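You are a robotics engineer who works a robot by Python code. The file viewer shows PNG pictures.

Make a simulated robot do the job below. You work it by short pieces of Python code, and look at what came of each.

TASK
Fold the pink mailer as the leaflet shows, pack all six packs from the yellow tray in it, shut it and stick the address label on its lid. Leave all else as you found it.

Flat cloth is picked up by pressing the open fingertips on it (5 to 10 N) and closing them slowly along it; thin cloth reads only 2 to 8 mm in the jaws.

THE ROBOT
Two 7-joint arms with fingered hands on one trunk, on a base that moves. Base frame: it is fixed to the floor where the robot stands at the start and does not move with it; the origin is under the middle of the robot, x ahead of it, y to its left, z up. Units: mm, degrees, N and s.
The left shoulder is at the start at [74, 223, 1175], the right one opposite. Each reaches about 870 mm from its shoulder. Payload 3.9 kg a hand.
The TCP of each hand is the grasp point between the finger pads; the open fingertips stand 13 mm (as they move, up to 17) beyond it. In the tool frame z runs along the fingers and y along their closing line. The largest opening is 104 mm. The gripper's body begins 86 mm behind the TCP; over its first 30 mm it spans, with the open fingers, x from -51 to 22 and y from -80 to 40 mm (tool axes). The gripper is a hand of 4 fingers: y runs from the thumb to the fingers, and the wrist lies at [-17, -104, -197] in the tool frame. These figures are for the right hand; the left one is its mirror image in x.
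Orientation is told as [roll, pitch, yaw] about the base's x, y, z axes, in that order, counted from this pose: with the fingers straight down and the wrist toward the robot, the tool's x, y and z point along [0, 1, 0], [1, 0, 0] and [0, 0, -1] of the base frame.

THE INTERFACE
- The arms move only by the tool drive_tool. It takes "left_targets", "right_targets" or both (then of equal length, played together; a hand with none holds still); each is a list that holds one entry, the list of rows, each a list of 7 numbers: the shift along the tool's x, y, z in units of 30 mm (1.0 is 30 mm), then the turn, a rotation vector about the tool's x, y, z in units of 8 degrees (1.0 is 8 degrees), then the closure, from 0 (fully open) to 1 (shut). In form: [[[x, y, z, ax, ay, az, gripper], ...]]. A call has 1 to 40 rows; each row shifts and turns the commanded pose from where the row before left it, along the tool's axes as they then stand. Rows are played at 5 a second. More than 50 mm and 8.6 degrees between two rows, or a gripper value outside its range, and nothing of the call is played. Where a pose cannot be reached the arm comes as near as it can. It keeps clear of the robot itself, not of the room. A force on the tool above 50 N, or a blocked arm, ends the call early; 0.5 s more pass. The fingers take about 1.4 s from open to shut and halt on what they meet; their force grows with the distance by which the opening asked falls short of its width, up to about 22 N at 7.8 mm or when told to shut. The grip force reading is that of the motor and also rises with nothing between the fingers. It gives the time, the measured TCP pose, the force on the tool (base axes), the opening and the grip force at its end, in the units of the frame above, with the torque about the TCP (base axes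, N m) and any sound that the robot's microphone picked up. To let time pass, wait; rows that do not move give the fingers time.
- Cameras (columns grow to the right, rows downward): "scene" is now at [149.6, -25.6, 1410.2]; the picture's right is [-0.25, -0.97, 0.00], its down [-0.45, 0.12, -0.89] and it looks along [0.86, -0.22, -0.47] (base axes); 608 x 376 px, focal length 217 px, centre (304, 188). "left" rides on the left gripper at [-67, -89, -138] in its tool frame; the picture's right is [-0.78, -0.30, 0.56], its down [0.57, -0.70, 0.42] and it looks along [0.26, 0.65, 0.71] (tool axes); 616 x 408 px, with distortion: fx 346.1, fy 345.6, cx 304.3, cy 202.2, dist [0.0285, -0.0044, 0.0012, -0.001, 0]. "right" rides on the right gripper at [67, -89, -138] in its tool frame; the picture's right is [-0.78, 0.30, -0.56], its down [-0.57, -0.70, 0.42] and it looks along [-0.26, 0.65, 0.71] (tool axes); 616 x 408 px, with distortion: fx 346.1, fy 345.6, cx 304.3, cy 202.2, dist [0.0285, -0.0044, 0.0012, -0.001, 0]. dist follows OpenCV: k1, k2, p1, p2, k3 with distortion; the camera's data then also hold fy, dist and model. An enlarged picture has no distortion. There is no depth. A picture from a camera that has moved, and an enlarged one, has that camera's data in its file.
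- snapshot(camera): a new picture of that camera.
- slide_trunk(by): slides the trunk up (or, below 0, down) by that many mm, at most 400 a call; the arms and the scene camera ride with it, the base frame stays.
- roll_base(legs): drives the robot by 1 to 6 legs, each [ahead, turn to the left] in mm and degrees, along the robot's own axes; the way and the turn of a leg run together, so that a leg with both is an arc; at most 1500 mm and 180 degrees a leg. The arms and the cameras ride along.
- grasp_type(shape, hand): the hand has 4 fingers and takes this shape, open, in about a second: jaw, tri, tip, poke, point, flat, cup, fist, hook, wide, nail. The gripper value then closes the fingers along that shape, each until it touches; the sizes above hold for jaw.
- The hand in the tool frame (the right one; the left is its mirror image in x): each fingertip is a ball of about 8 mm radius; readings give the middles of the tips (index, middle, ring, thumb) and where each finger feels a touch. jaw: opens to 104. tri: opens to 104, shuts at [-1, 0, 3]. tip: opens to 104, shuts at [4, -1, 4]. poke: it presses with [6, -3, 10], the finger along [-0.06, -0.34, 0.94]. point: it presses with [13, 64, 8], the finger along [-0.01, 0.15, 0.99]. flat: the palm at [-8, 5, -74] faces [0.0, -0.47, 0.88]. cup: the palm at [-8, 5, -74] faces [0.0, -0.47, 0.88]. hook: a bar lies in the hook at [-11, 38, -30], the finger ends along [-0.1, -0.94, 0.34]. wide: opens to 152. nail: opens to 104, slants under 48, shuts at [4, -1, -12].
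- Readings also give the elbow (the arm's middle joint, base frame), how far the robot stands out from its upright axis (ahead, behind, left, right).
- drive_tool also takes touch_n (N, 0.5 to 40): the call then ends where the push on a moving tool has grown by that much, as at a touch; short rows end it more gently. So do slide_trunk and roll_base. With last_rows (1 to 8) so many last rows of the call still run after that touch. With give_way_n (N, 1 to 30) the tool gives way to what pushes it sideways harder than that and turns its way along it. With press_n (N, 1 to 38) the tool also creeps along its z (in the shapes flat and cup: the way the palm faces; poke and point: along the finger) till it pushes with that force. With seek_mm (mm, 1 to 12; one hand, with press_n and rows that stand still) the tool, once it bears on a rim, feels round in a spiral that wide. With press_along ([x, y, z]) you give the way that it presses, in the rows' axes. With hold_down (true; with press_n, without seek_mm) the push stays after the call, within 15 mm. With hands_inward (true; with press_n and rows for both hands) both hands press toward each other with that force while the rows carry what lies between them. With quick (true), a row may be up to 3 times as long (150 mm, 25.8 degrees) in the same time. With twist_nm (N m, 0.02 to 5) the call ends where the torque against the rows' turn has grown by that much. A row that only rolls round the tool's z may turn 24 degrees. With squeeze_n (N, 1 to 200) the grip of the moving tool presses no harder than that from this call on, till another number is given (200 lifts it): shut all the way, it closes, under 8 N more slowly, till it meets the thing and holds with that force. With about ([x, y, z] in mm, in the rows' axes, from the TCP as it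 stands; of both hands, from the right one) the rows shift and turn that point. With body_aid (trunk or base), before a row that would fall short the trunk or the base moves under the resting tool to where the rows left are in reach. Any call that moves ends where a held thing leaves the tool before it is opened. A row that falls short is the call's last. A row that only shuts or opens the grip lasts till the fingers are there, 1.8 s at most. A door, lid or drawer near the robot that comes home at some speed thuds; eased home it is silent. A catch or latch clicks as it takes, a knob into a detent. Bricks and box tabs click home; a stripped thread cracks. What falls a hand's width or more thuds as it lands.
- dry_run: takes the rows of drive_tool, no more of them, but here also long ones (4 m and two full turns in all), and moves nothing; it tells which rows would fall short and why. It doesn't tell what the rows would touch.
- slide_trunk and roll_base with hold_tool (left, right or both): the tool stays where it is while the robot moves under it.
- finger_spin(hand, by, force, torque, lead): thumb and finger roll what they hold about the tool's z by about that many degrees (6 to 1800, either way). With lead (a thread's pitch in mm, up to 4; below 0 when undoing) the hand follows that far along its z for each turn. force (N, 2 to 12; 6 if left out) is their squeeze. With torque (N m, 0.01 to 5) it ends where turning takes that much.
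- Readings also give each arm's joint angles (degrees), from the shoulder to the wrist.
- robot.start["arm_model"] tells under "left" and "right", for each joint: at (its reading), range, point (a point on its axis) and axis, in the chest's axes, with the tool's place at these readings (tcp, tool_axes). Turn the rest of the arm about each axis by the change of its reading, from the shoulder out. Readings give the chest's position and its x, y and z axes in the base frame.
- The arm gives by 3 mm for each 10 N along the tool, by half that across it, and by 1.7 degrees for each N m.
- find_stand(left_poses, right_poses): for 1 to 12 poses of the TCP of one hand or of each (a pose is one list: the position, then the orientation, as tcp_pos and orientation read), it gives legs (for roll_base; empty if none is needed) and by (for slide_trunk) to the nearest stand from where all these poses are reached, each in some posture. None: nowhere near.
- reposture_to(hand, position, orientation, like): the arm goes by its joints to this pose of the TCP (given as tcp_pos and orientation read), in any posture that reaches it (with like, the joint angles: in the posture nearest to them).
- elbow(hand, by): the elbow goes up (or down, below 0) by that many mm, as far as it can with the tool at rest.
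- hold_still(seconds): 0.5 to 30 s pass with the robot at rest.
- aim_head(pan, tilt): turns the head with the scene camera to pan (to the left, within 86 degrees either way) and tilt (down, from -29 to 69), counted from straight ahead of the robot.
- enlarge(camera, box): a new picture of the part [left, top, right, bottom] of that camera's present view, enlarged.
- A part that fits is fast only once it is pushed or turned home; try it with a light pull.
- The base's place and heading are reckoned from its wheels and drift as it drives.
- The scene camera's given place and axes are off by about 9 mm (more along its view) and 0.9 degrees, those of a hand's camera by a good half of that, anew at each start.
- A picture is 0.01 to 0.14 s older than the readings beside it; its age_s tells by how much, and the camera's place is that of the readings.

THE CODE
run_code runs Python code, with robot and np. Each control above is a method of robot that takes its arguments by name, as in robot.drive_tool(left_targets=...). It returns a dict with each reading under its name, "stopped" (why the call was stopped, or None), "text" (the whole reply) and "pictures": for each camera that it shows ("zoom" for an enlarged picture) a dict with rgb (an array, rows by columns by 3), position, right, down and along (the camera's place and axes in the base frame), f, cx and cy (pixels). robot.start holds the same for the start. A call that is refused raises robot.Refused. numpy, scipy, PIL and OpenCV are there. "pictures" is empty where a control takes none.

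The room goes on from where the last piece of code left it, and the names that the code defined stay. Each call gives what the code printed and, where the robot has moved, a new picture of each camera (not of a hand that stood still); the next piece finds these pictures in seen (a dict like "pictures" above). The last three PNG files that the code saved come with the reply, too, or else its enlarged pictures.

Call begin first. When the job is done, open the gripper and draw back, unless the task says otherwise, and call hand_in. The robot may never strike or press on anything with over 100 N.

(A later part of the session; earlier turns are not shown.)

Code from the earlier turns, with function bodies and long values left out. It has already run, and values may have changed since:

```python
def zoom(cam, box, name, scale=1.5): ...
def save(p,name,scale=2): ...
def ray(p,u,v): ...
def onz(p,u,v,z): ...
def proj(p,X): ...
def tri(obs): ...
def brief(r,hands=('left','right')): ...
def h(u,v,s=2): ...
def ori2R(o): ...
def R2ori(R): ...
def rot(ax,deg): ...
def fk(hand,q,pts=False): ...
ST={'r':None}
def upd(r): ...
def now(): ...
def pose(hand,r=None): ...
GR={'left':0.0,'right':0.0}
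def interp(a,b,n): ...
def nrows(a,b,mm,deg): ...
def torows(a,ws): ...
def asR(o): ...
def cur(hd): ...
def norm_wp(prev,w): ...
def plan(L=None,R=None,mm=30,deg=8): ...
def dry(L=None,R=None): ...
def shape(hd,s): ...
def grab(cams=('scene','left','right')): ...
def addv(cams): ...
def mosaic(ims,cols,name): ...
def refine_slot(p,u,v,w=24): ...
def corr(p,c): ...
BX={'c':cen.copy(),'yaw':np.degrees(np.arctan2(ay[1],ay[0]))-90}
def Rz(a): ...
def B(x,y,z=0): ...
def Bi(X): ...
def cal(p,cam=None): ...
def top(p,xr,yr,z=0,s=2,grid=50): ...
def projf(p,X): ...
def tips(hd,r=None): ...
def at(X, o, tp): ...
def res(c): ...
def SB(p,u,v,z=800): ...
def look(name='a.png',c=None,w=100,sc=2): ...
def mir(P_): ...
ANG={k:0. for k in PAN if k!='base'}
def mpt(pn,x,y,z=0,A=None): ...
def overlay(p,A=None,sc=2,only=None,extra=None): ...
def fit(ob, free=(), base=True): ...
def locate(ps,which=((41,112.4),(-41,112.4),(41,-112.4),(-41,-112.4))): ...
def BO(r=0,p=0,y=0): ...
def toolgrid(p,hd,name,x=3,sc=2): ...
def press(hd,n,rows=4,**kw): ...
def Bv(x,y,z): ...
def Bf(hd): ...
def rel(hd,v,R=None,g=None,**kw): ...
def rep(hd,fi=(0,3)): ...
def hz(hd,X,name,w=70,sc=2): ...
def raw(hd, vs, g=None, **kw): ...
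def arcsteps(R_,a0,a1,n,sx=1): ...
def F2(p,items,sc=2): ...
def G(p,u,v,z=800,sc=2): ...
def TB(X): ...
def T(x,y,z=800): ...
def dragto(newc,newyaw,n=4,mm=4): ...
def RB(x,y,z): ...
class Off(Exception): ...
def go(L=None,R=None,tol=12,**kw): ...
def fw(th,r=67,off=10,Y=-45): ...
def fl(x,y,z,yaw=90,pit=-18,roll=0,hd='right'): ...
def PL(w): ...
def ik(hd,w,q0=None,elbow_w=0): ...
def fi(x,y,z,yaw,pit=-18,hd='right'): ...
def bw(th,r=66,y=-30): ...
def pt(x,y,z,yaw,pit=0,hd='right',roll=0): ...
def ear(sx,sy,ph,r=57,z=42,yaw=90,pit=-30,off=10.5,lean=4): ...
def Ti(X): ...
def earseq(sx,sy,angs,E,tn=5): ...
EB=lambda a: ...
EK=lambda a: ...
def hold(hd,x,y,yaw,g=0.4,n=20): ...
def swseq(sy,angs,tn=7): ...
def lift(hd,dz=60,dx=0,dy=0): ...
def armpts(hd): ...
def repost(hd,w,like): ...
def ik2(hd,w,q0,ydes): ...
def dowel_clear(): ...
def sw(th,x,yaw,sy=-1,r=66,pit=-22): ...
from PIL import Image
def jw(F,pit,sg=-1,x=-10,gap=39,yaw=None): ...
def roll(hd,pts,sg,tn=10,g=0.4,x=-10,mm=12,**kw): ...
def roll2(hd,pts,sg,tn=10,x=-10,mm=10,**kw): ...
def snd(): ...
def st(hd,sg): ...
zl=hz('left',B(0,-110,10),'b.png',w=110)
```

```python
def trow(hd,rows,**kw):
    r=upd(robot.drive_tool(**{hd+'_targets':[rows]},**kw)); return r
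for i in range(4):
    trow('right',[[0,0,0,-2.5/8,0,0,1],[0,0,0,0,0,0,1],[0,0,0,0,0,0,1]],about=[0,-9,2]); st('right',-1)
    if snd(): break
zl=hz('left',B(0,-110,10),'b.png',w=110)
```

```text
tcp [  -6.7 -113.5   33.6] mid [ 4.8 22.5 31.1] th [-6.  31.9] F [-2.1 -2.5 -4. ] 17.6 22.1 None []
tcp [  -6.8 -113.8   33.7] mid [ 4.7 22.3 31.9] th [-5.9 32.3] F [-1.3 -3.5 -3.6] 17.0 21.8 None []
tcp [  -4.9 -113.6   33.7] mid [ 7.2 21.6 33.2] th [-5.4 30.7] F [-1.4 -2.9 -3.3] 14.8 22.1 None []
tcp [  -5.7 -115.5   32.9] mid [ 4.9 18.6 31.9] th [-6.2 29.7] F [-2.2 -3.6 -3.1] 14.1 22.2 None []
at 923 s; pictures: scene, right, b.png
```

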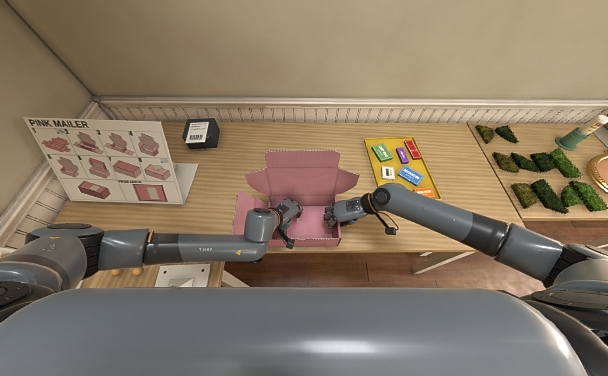

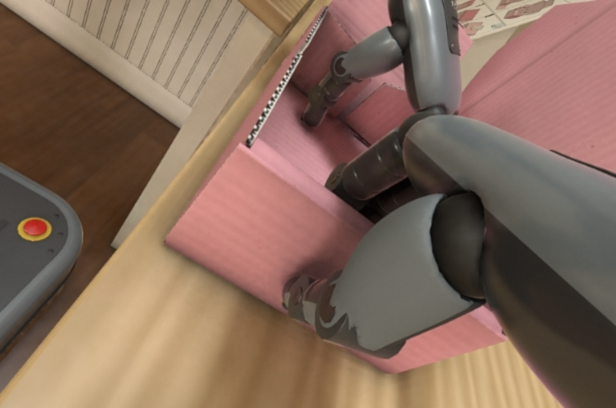

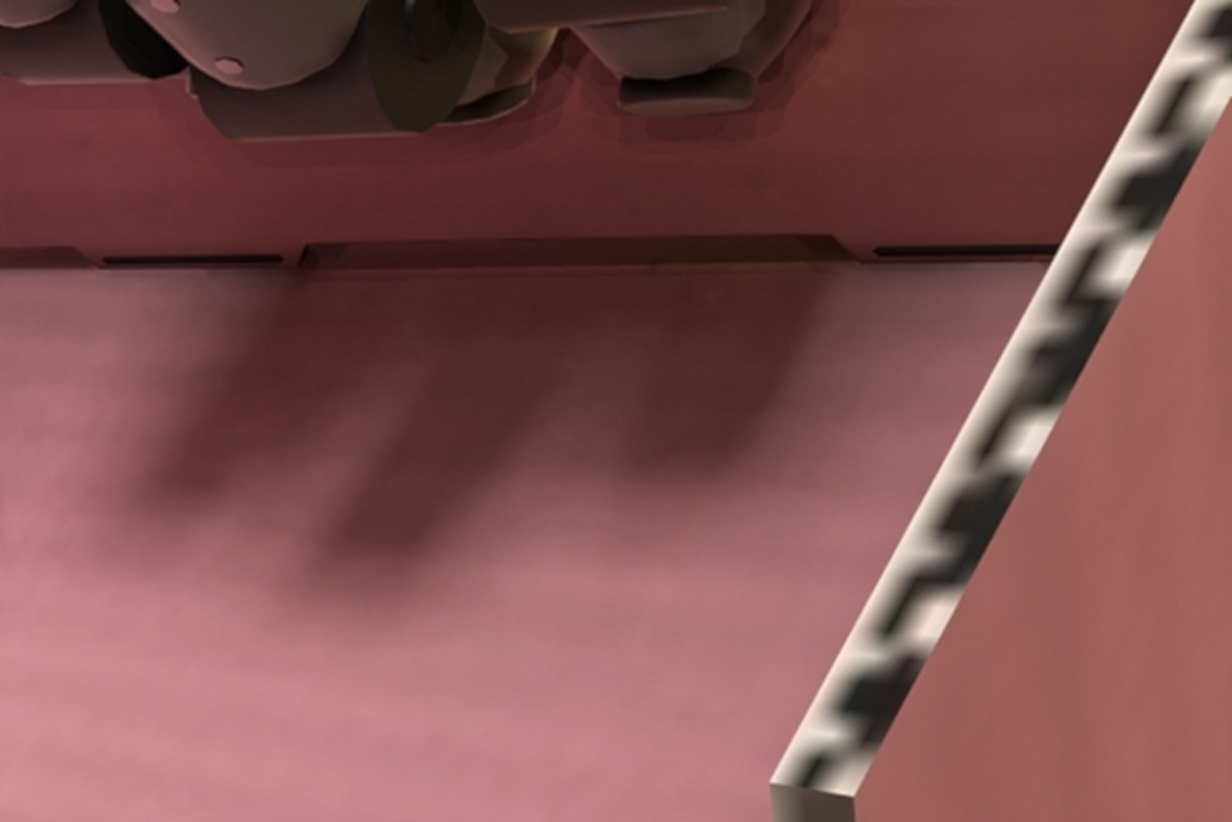

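```python
raw('right',[(-1.5,-1.5,0),(0,0,0),(0,0,0)]); st('right',-1)
for i in range(3):
    if snd(): break
    trow('right',[[0,0,0,-2./8,0,0,1],[0,0,0,0,0,0,1],[0,0,0,0,0,0,1]],about=[0,-5,2]); st('right',-1)
print(ST['r']['right_touch'])
zl=hz('left',B(0,-110,10),'b.png',w=110)
z=look('a.png',c=B(-20,-90,60),w=50)
```

```text
tcp [  -5.6 -116.3   33.3] mid [ 5.  17.8 32.3] th [-5.2 31. ] F [-0.3 -3.4 -4.6] 13.0 22.1 None []
tcp [  -6.2 -116.5   33.6] mid [ 4.1 16.8 33.7] th [-5.3 31. ] F [-0.3 -4.8 -4.5] 12.2 21.8 None []
tcp [  -6.3 -116.9   34.1] mid [ 4.5 15.1 33.9] th [-5.5 31.6] F [-0.7 -4.2 -4.7] 10.7 22.3 None []
tcp [  -6.4 -117.    34.1] mid [ 4.4 15.  34.3] th [-5.5 31.4] F [-0.4 -3.5 -4.3] 10.6 22.0 None []
[[8.5, 7.2, 2.5], [-11.2, 8.5, 2.2], [-30.7, 9.4, -2.0], [0.6, -3.7, 3.7]]
at 926 s; pictures: scene, right, b.png, a.png
```

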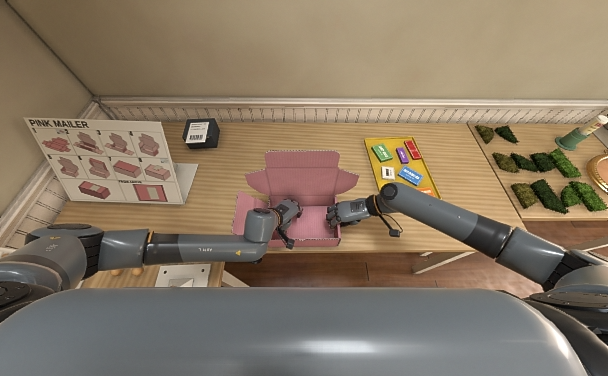

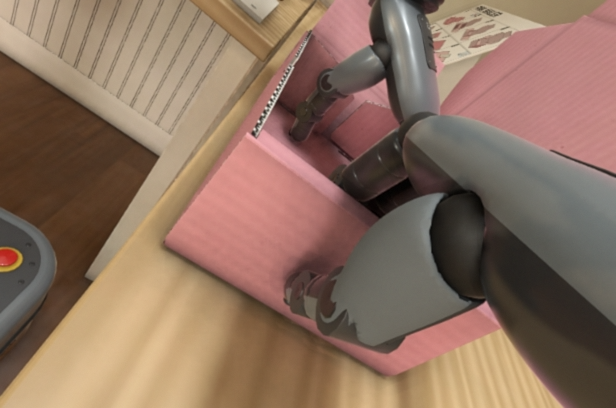

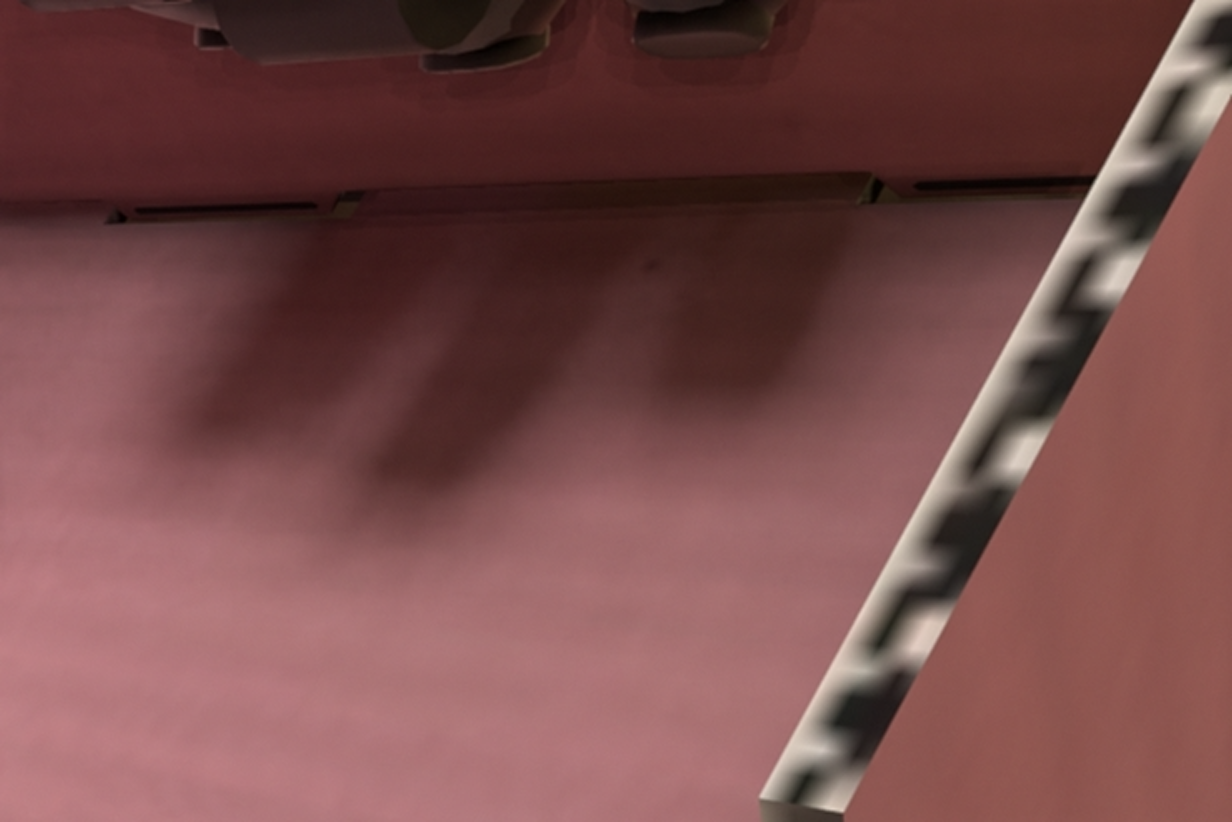

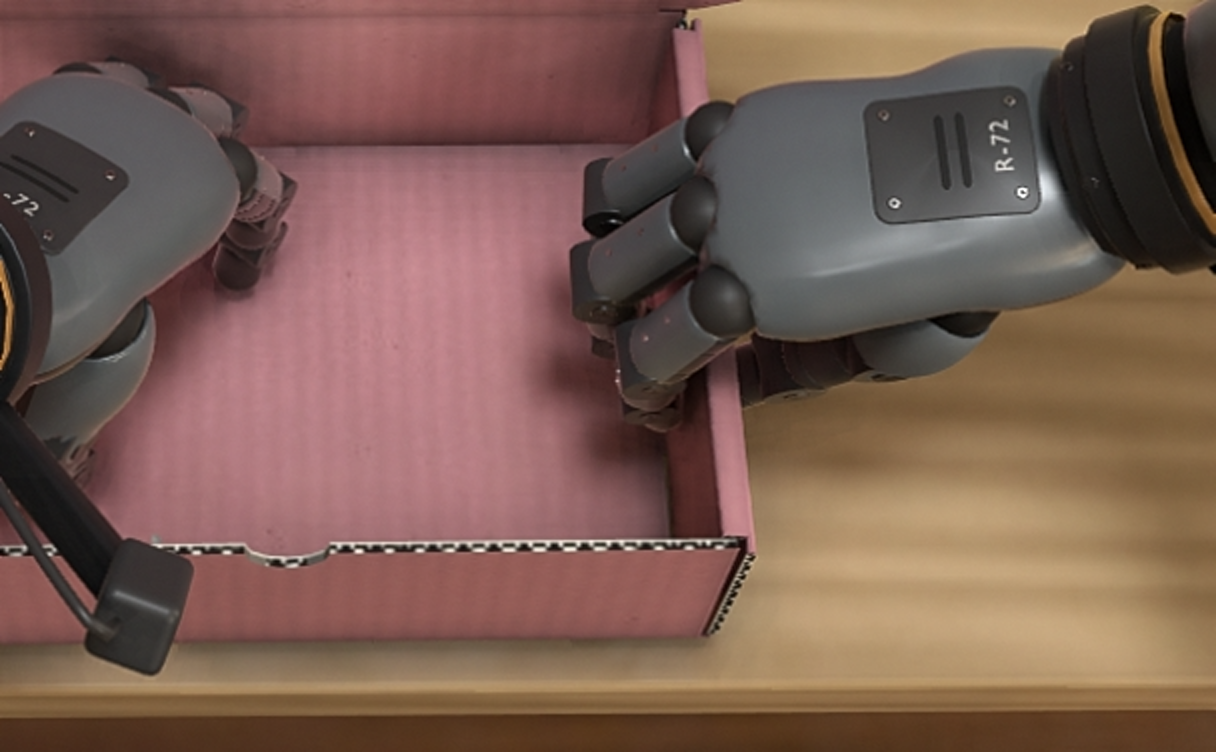

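```python
raw('right',[(0,-1,-2),(0,0,0),(0,0,0)]); st('right',-1)
for i in range(5):
    if snd(): break
    trow('right',[[0,0,0,3./8,0,0,1],[0,0,0,0,0,0,1],[0,0,0,0,0,0,1]],about=[0,-5,2]); st('right',-1)
print(ST['r']['text'][:1200])
zl=hz('left',B(0,-110,10),'b.png',w=110)
```

```text
tcp [  -6.1 -117.9   32. ] mid [ 4.7 14.  32.2] th [-6.5 29.2] F [-0.  -2.3  0.8] 10.5 21.9 None []
tcp [  -6.1 -117.6   32.1] mid [ 4.6 14.3 31.6] th [-6.3 29.7] F [-0.6 -3.2  0.7] 10.5 21.8 None []
tcp [  -6.2 -117.5   32.2] mid [ 4.5 14.5 31.1] th [-6.2 30.2] F [-0.8 -4.6  0.4] 10.5 22.2 None []
tcp [  -7.2 -116.    32.2] mid [ 3.5 15.9 30.4] th [-4.8 30.6] F [ 0.4 -4.5 -1. ] 10.6 22.0 None []
tcp [  -7.3 -115.6   32.4] mid [ 3.9 15.8 31. ] th [-5.5 30.4] F [-0.3 -4.   0.2] 9.9 22.2 None []
tcp [  -6.3 -116.2   32.1] mid [ 4.8 15.2 30.1] th [-5.8 30.3] F [-1.  -4.3 -0.1] 9.9 21.6 None []
time: 930.3
left_tcp_pos: [970.1, 200.0, 814.9]
left_orientation: [-0.2, -0.5, -36.5]
left_ft_force: [1.1, 1.4, 18.5]
left_mean force: [1.42, 1.55, 18.49]
left_still pressing with: 20
left_torque: [0.1, 0.21, 0.07]
left_width: 60.2
left_finger_force: 0.9
left_shape: jaw
left_fingertips: [[-9.5, 36.3, 4.1], [10.4, 37.2, 3.0], [32.5, 39.1, -0.1], [1.0, -40.1, 1.8]]
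left_touch: [[-15.2, 40.5, 12.3], [13.3, 37.2, 11.3], -, [-3.1, -46.1, 12.0]]
left_joint angles: [28.9, 44.4, -87.5, 105.1, -7.8, -45.6, 75.8]
left_elbow: [822.2, 587.3, 1151.2]
right_tcp_pos: [934.5, 45.1, 834.1]
right_orientation: [0.0, -0.7, 83.2]
right_ft_force: [-1.5, -4.2, -0.1]
right_mean force: [-0.79, -3.49, 0.24]
right_torque: [0.05, 0.02, -0.01]
right_width: 9.9
right_finger_force: 21.6
right_shape: jaw
right_fingertips: [[7.9, 12.0, 2.7], [-11.1, 12.3, 2.2], [-31.3, 13.8, -1.2], [-0.1, -8.7, 1.7]]
right_touch: [[8.4, 6.1, 3.3], [-10.7, 7.6, 2.1], -, [0.0, -3.8, 2.1]]
right_joint angles: [22.1, 59.8, -62.3, 111.9, 78.3, -40.6, -50.2]
right_elbow: [689.5, -248.7, 1192.0]
right joints allow a turn about the tool's z of: [130.0, -220.0]
trunk travel left (down, up): [-794.0, 146.0]
robot x, y, heading: [564.0, 221.
at 930 s; pictures: scene, right, b.png
```

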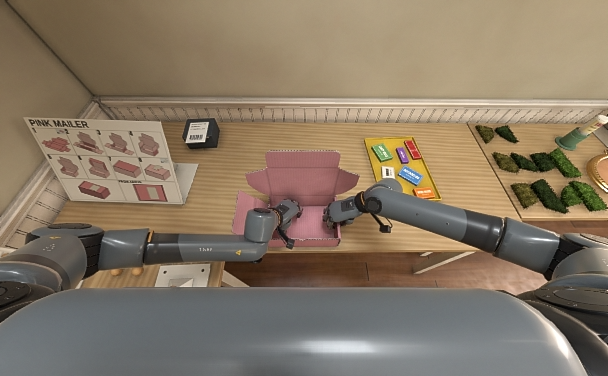

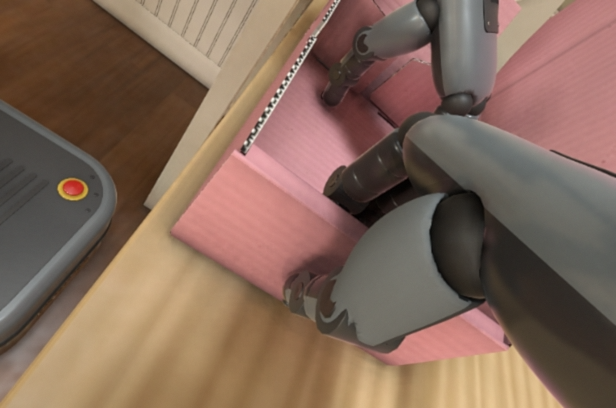

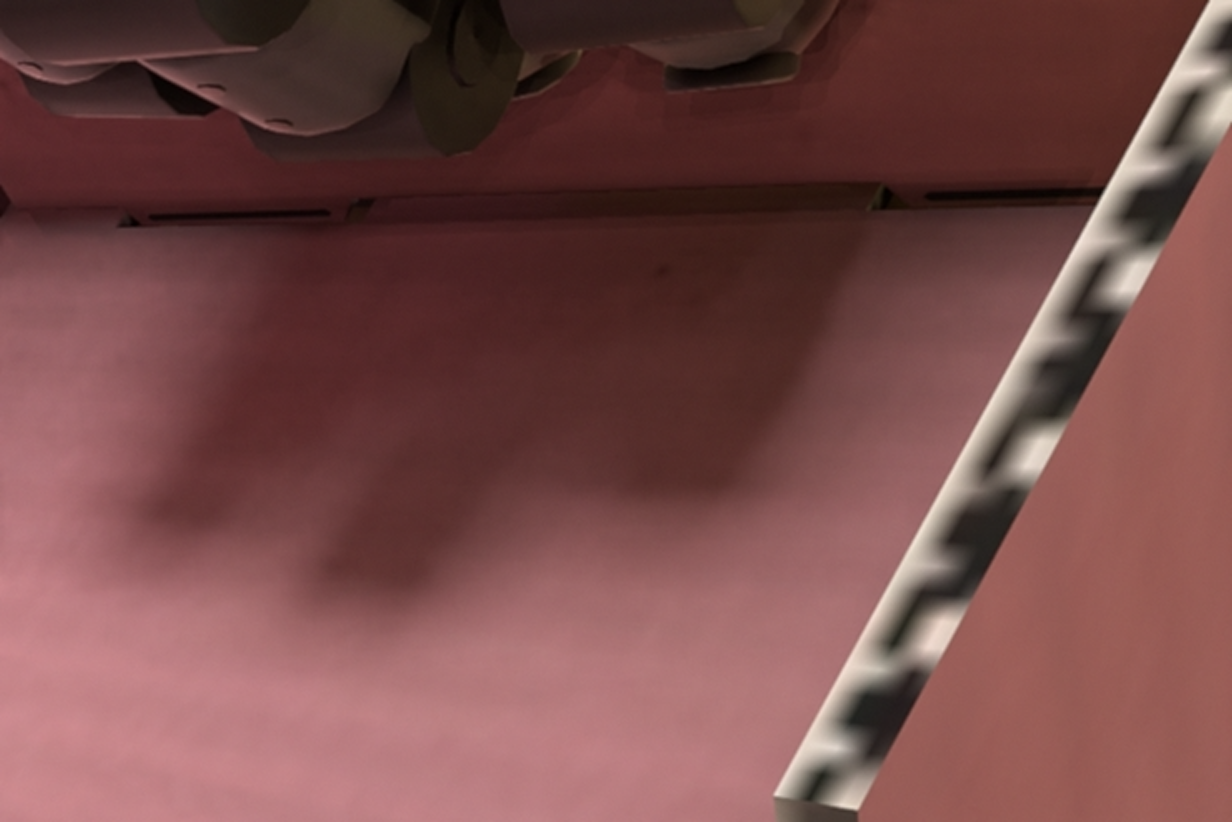

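```python
raw('right',[(0,-1.5,0),(0,0,0),(0,0,0)]); st('right',-1)
for s in (10,5):
    trow('right',[[0,0,0,0,0,0,1]]*4,squeeze_n=s); st('right',-1)
print([k for k in ST['r'].keys()])
zl=hz('left',B(30,-112,3),'b.png',w=50)
hz('right',B(-70,-117,75),'c.png',w=50)
```

```text
tcp [  -6.4 -116.4   32.3] mid [ 4.8 14.9 30.3] th [-6.  30.5] F [ 0.  -1.7  0.4] 9.8 21.8 None []
tcp [  -6.6 -116.3   32.5] mid [ 4.7 14.9 30.1] th [-6.  30.7] F [ 2.3 -1.8  0.2] 9.6 10.3 None ['heard: click, click']
tcp [  -7.  -116.7   33.2] mid [ 3.4 14.9 29.3] th [-7.2 30.7] F [ 1.5 -0.   0.8] 7.5 4.8 None ['heard: click, click, click, click']
['stopped', 'text', 'time', 'left_tcp_pos', 'left_orientation', 'left_ft_force', 'left_mean force', 'left_still pressing with', 'left_torque', 'left_width', 'left_finger_force', 'left_shape', 'left_fingertips', 'left_touch', 'left_joint angles', 'left_elbow', 'right_tcp_pos', 'right_orientation', 'right_ft_force', 'right_mean force', 'right_torque', 'right_width', 'right_finger_force', 'right_shape', 'right_fingertips', 'right_touch', 'right_joint angles', 'right_elbow', "right joints allow a turn about the tool's z of", 'trunk travel left (down, up)', 'robot x, y, heading', 'stands out', 'chest position', 'chest axes', 'head pan, tilt', 'heard', 'pictures']
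at 933 s; pictures: scene, b.png, c.png
```

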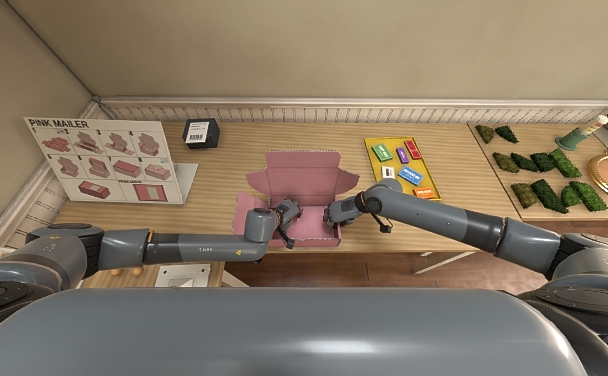

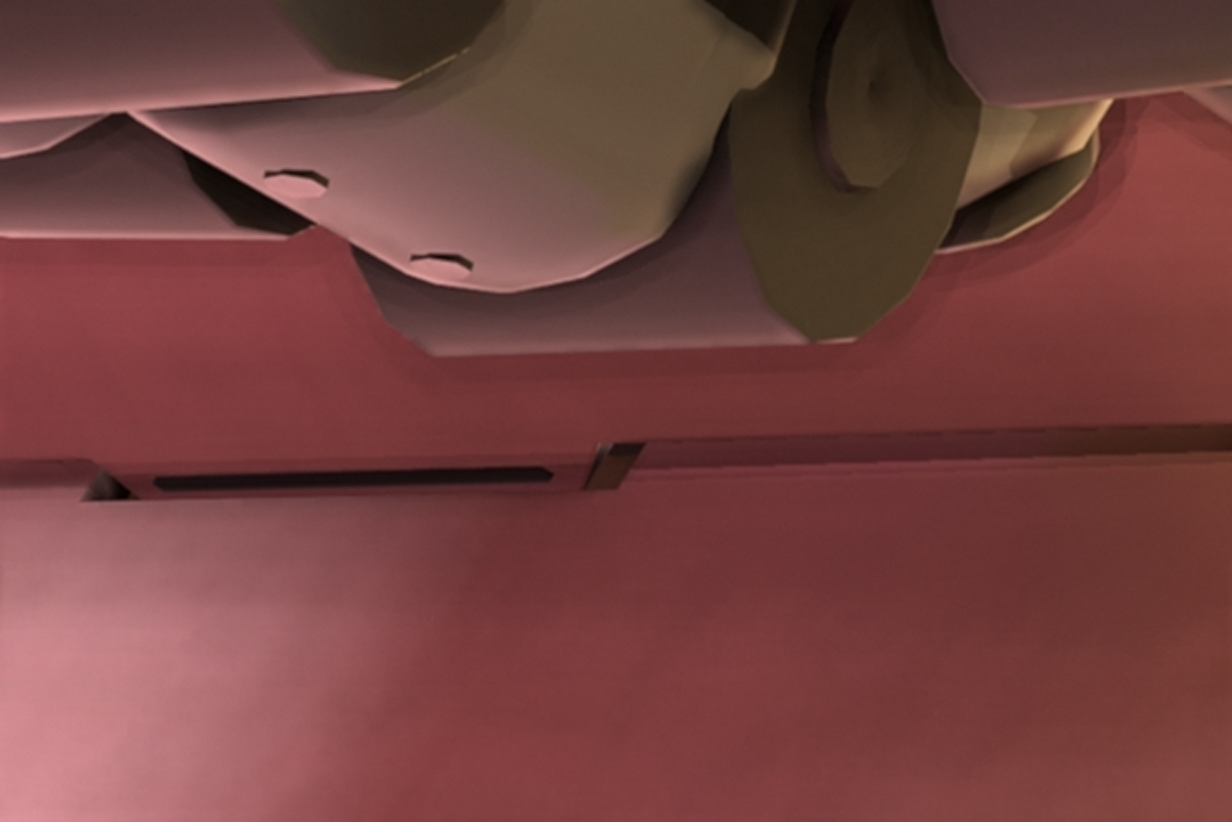

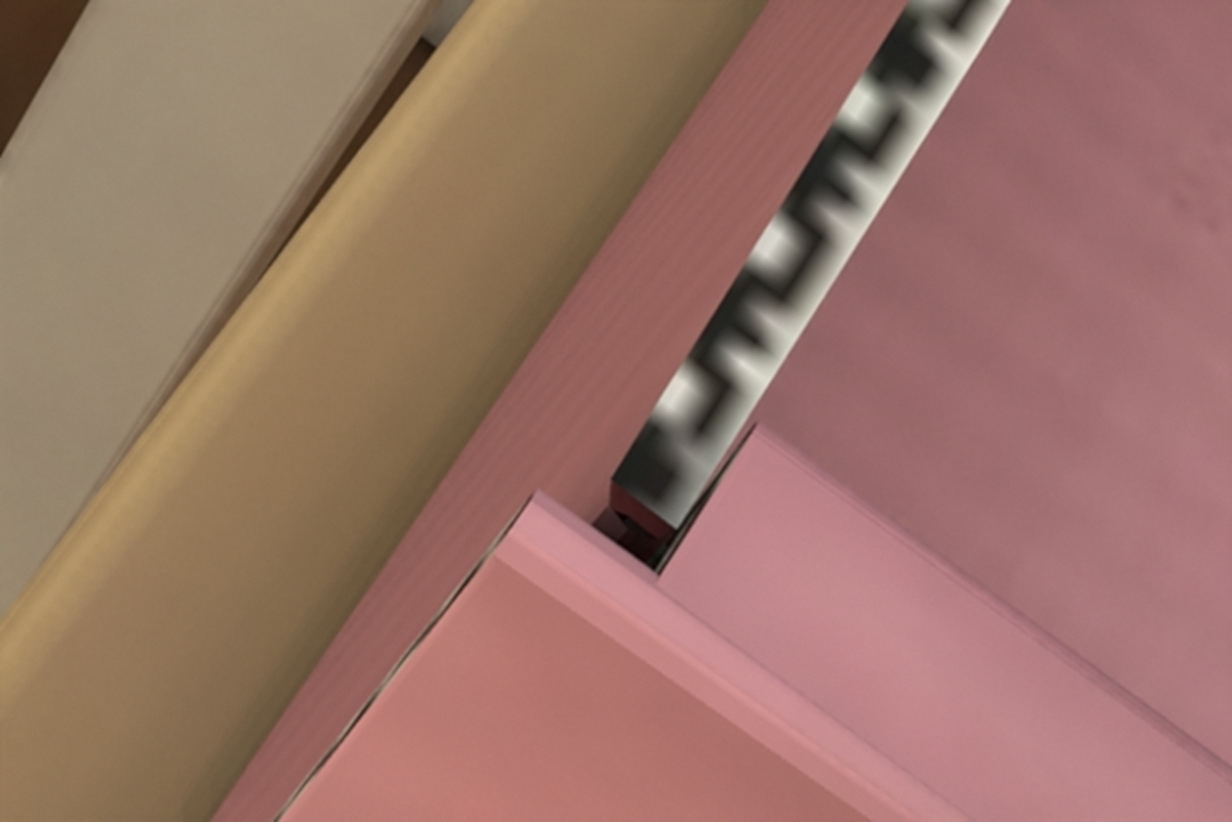

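```python
trow('right',[[0,0,0,0,0,0,1]]*2+[[0,0,0,0,0,0,0.92],[0,0,0,0,0,0,0.86],[0,0,0,0,0,0,0.8],[0,0,0,0,0,0,0.75],[0,0,0,0,0,0,0.75]]); GR['right']=0.75; st('right',-1)
zl=hz('left',B(10,-112,3),'b.png',w=110)
```

```text
tcp [  -7.4 -116.8   32.9] mid [ 4.2 23.4 29.1] th [-20.6  29.6] F [0.2 0.4 0.3] 25.5 0.0 None []
at 936 s; pictures: scene, right, b.png
```

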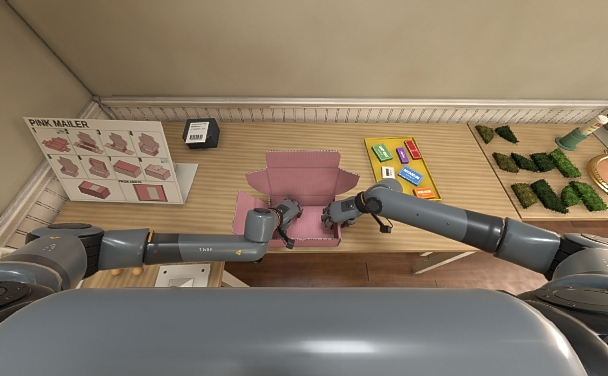

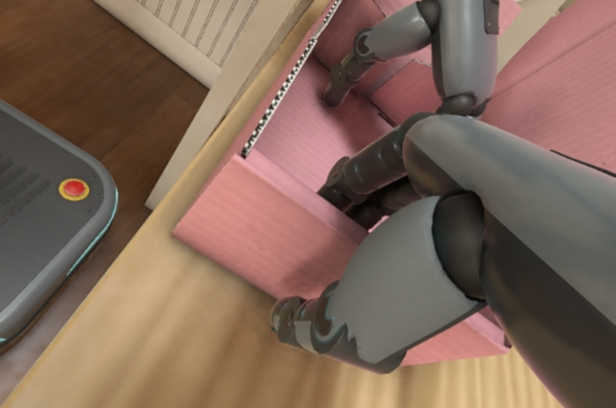

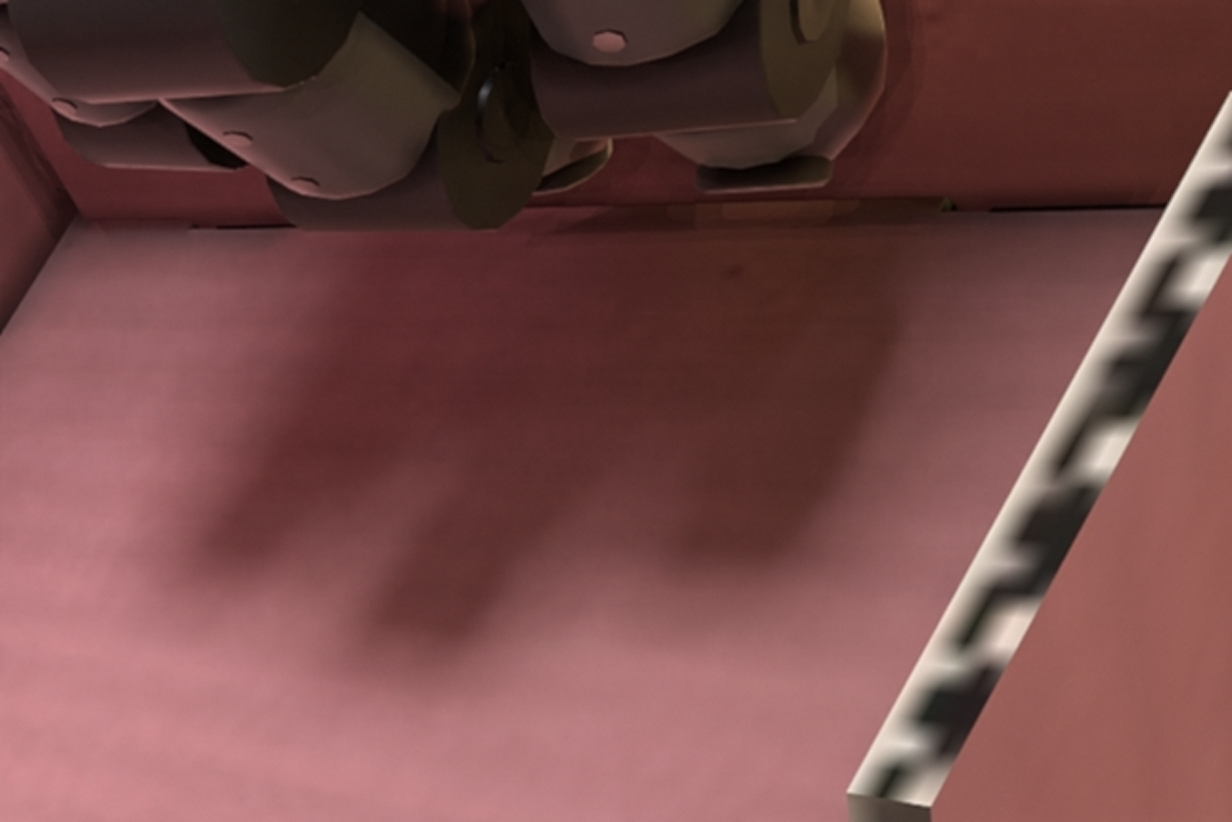

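```python
trow('right',[[0,0,0,0,0,0,0.6]]*2,squeeze_n=200); GR['right']=0.6
go(R=[(B(-7,-116,130),BO(0,0,90),0.6),(B(-7,-160,160),BO(0,0,60),0.4)],touch_n=5)
lift('left',100)
go(L=[(B(-20,70,175),BO(0,0,-30),0.4),(B(-25,170,190),BO(0,-10,-55),0.4)])
print(ST['r']['left_joint angles'])
p=look('a.png',w=100)
```

```text
R [929.5   0.7 960.8] [ 0.1  0.2 53.2] F [ 0.  -0.1  0. ] w 62.0 ff 0.1 elb [ 623.5 -291.2 1285.6]
  > left_touch: [[-14.8, 39.9, 11.6], [13.0, 37.4, 11.8], -, [-2.8, -46.0, 11.9]]
  off left [ -1.3   1.7 -10.7] 0.1
L [950.4 332.1 992.1] [  0.  -10.1 -61.9] F [ 0.9 -0.2  0.7] w 61.7 ff 0.0 elb [ 745.2  710.  1353.1]
[28.1, 95.4, -79.0, 138.3, 0.7, -9.0, 55.4]
at 946 s; pictures: scene, right, left, a.png
```

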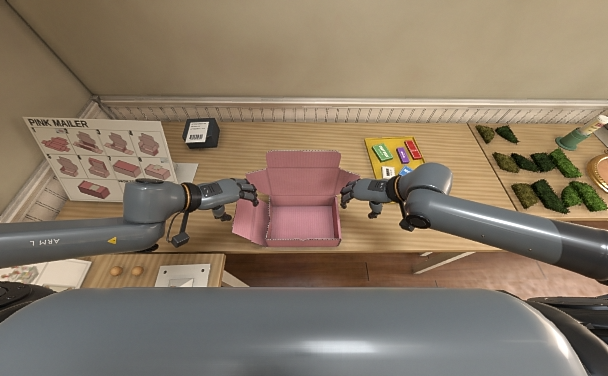

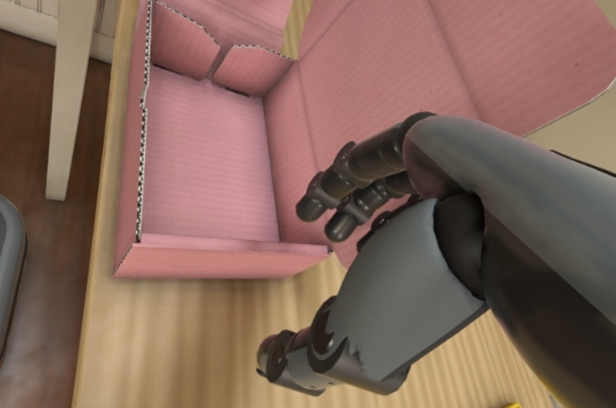

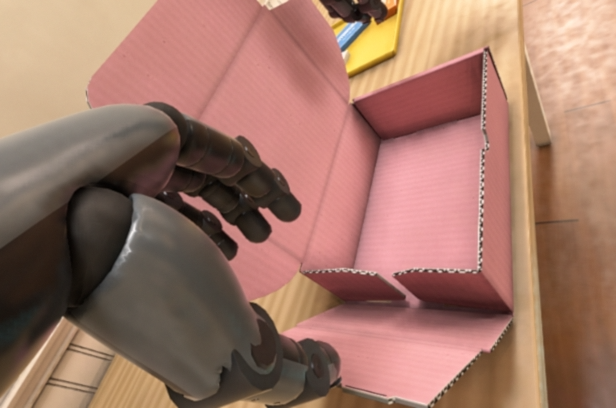

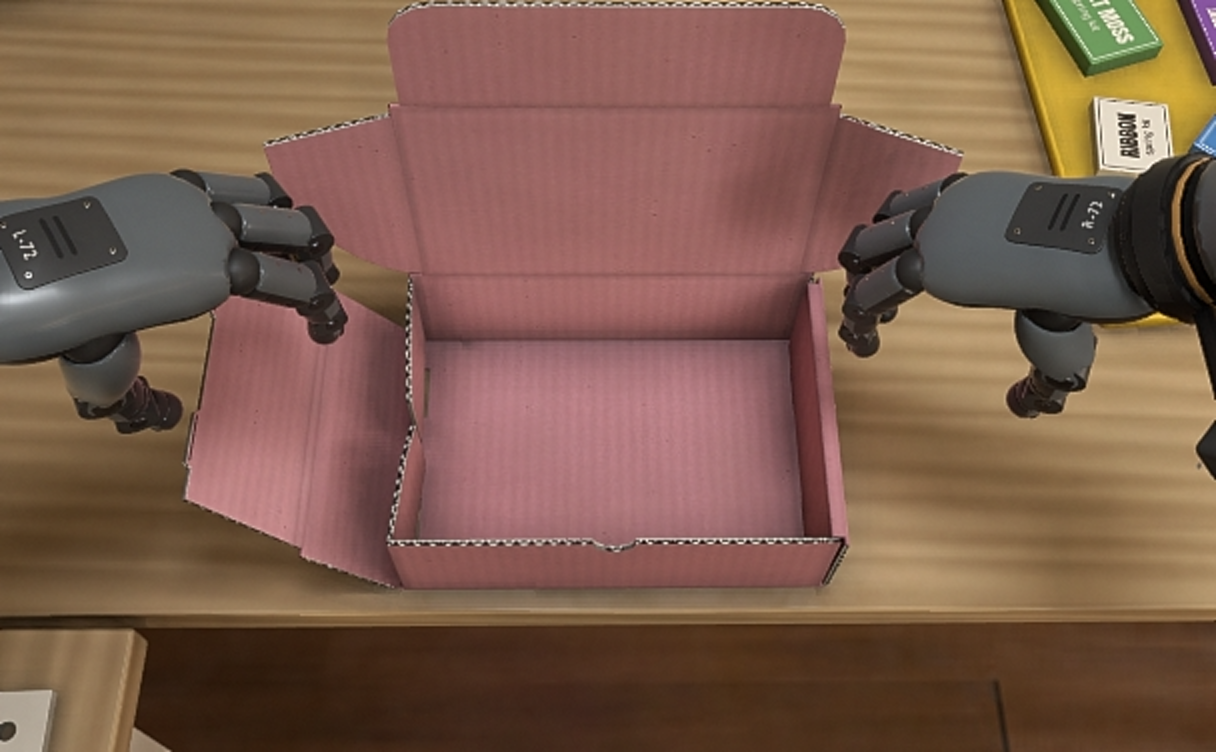

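```python
ANG.update(oR=90,rR=90,iR=90,eFR=90,eKR=90)
ob=F2(p,[((185,498),'iL',(-71,275)),
((388,542),'F',(-152,116)),((839,540),'F',(-152,-116)),((402,587),'base',(-76.5,118)),((823,585),'base',(-76.5,-118)),
((411,274),'K',(152.5,116)),((814,274),'K',(152.5,-116)),((390,104),'lid',(302.5,107.5)),((839,104),'lid',(302.5,-107.5)),((427,340),'base',(75,113)),((790,340),'base',(75,-110))])
fit(ob,free=['F','K','lid','oL'])
print(BX,Ti(BX['c']))
o=overlay(p); Image.fromarray(o).save('o.png')
for F,pit in [((-135,125),-35),((-105,108),-50),((-60,123),-54),((34,126),-53),((17,30),0)]:
    print(F,pit,ik('left',jw(F,pit,1)))
dry(L=[(*jw(F,pit,1),0.4) for F,pit in [((-135,170),-25),((-135,125),-35),((-105,108),-50),((-60,123),-54),((34,126),-53),((58,88),-29),((17,30),0)]])
```

```text
fit: shift [ 3.8 -0.7  0.9] {'F': 90.8, 'K': 87.1, 'lid': -0.4, 'oL': 57.1} res [-0.2 -0.7 -0.8  0.   1.3 -0.2 -0.5 -0.1  0.4 -0.4 -1.2  0.1  0.6 -0.2 -0.3 -0.2  0.7  0.   0.4  1.  -0.6  0.6]
{'c': array([958.3, 159. , 802. ]), 'yaw': np.float64(-5.88428048209)} [88.3 22.8  2. ]
(-135, 125) -35 (array([ 29.4,  76. , -85.9,  79.9,  -2.3,  67.9,  33.9]), np.float64(0.006053185320633752), array([167.9, 488.6, -73.7]), array([ 400.6,  469.1, -330.8]))
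(-105, 108) -50 (array([ 26.2,  61.1, -85.9,  64.1,   4.5,  82. ,  28.4]), np.float64(0.009116653066006397), array([ 182. ,  454. , -140.2]), array([ 400.8,  452.4, -410.8]))
(-60, 123) -54 (array([ 25.6,  59.8, -84. ,  69.9,   5.2,  78.3,  28.6]), np.float64(0.008035737573621695), array([ 182. ,  450.3, -146. ]), array([ 401.3,  408.2, -413.1]))
(34, 126) -53 (array([ 26.5,  55.9, -83.2,  79.9,   4.5,  63.5,  29. ]), np.float64(0.006413125474756728), array([ 190.9,  437.4, -158.3]), array([ 402.2,  314.1, -405.8]))
(17, 30) 0 (array([  64.8,   59.8, -121.9,   99.8,  -11.8,   11.5,   58.8]), np.float64(0.004660112399610943), array([289.8, 421.8, -43.6]), array([ 403.2,  227.9, -307.4]))
every row is in reach
left fingertips at the last pose, as now bent (base frame): [[948.0, 262.0, 832.0], [969.0, 260.0, 832.0], [991.0, 258.0, 836.0], [967.0, 340.0, 833.0]]
at 946 s; pictures: scene, o.png
```

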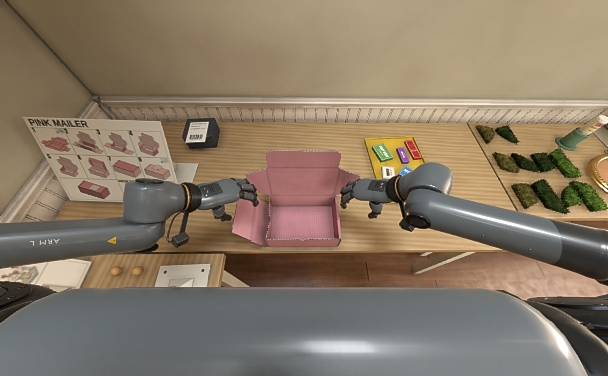

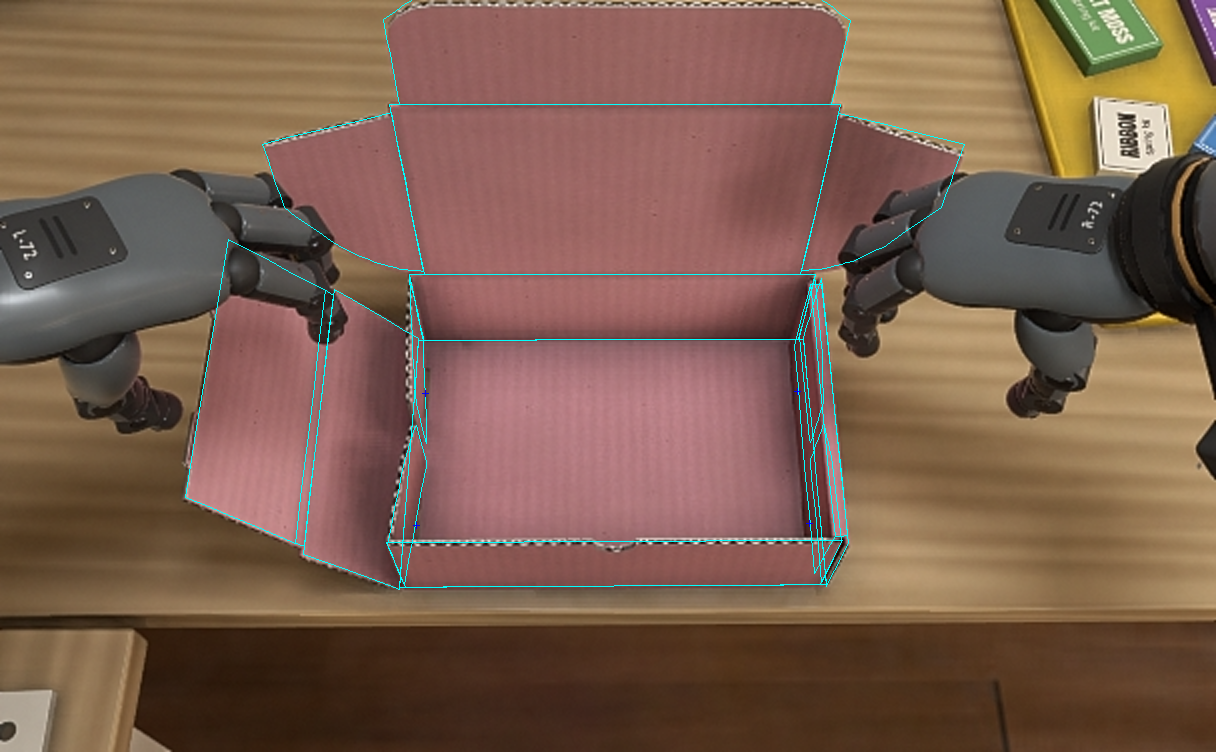

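```python
go(L=[(*jw((-120,190),-20,1,yaw=-75),0.4),(*jw((-130,130),-35,1),0.4),(*jw((-112,110),-48,1),0.4)],touch_n=5)
print(ST['r']['left_joint angles'],dowel_clear())
go(R=[(B(0,-70,160),BO(0,0,35),0.4),(B(8,-40,110),BO(0,0,28),0.4)])
hold('right',8,-40,28)
p=look('a.png',w=100)
```

```text
L [975.3 417.5 886.3] [ -0.2 -48.  -95.8] F [ 0.2 -0.1  0.9] w 61.7 ff 0.0 elb [ 788.6  655.8 1204.9]
[24.0, 63.1, -81.5, 66.0, 0.7, 80.4, 30.8] [384, 303, 352, 257]
R [962.2 119.5 911.3] [ 0.1  0.1 22. ] F [ 0.5 -0.7  0.1] w 62.0 ff 0.0 elb [ 628.4 -185.2 1110.6]
R [962.4 119.  815. ] [-0.2 -0.2 22.1] F [-1.1 -1.8 20.1] w 62.9 ff 0.2 elb [ 624.8 -159.4 1091.7]
  > right_touch: [[14.9, 42.3, 13.1], [-10.1, 37.3, 13.0], [-39.3, 59.4, -40.4], [3.7, -46.2, 12.4]]
r tips [array([ 38.1, -11.8,   9.1]), array([ 47.2, -30.8,   9.2]), array([ 58.2, -49.9,  12.3]), array([-27.5, -58.3,  10. ])] F [-0.9 -1.9 20.1] touch [[14.9, 42.3, 13.1], [-10.1, 37.3, 13.0], [-39.3, 59.4, -40.4], [3.7, -46.2, 12.4]]
at 966 s; pictures: scene, right, left, a.png
```

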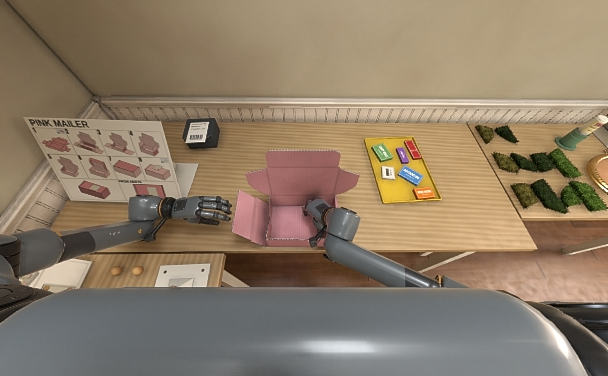

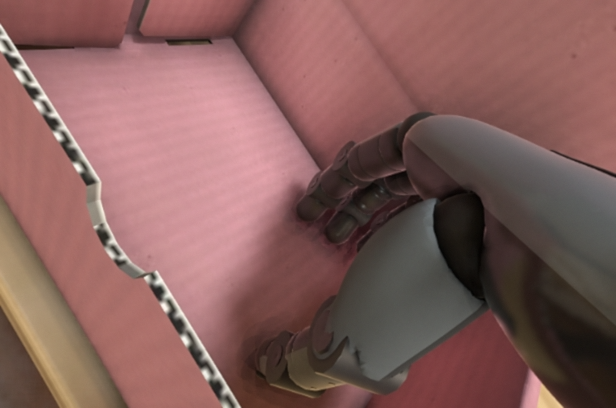

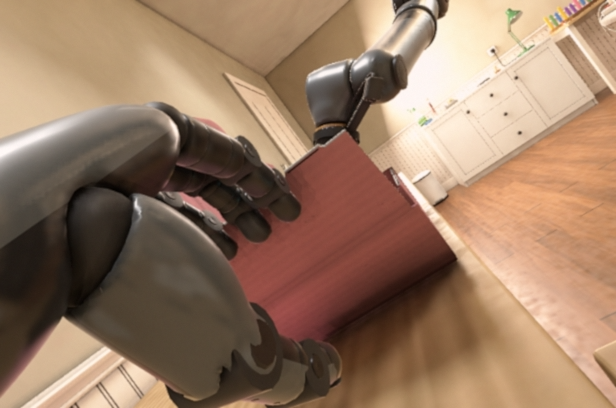

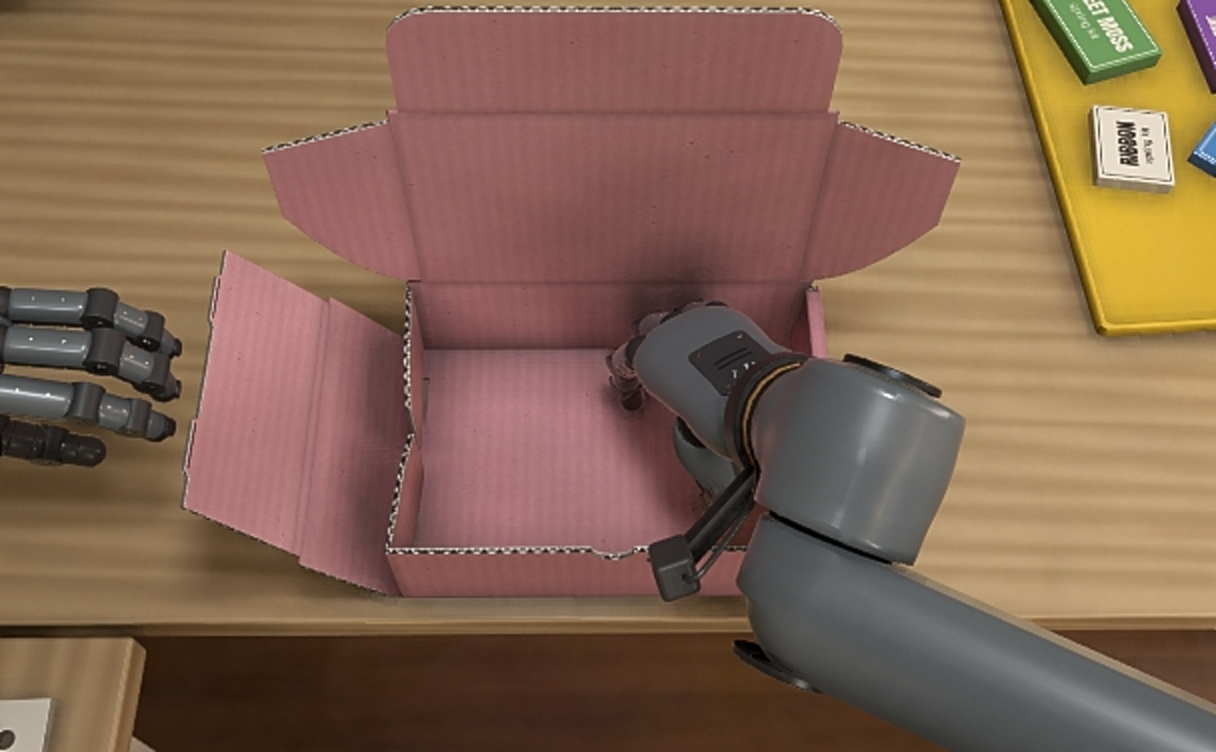

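```python
roll('left',[((-85,110),-51),((-60,123),-54),((-35,131),-55),((-10,135),-55),((5,135),-55),((20,133),-54),((34,126),-53),((45,116),-46),((53,104),-38),((56,97),-34)],1)
z=look('a.png',c=B(-40,80,70),w=45)
```

```text
(-85, 110) -51 mid [  1.3 -85.2 109.7] th [-135.5   49. ] F [-0.4 -0.7  0.1] [] None []
(-60, 123) -54 mid [  1.9 -60.7 122.8] th [-107.3   59.2] F [ 0.3  0.5 -0.6] [] None []
(-35, 131) -55 mid [  0.7 -34.7 131.4] th [-80.8  67.4] F [ 0.4 -1.  -0.1] [1, 0, 0, 0] None []
(-10, 135) -55 mid [  2.7  -9.  134.7] th [-54.6  70.5] F [-0.9  1.5 -0.1] [1, 0, 0, 0] None []
(5, 135) -55 mid [  2.6   4.1 135.2] th [-41.2  70.7] F [0.2 0.9 1.1] [1, 0, 0, 0] None []
(20, 133) -54 mid [ -0.2  19.6 134.9] th [-27.2  71.5] F [-0.6  1.   0. ] [1, 0, 0, 0] None []
(34, 126) -53 mid [  0.8  33.7 123.8] th [-13.9  60.9] F [-0.1  2.3  1.6] [0, 1, 0, 0] None []
(45, 116) -46 mid [  1.8  45.1 117.2] th [-10.4  61.3] F [0.  1.6 0.7] [0, 1, 0, 0] None []
(53, 104) -38 mid [  1.   53.4 103.1] th [-9.9 54.4] F [-0.3  1.7  1.3] [0, 1, 0, 0] None []
(56, 97) -34 mid [ 1.3 56.8 99. ] th [-9.1 53.9] F [ 0.4 -0.4  2.2] [0, 1, 0, 0] None []
at 979 s; pictures: scene, left, a.png
```

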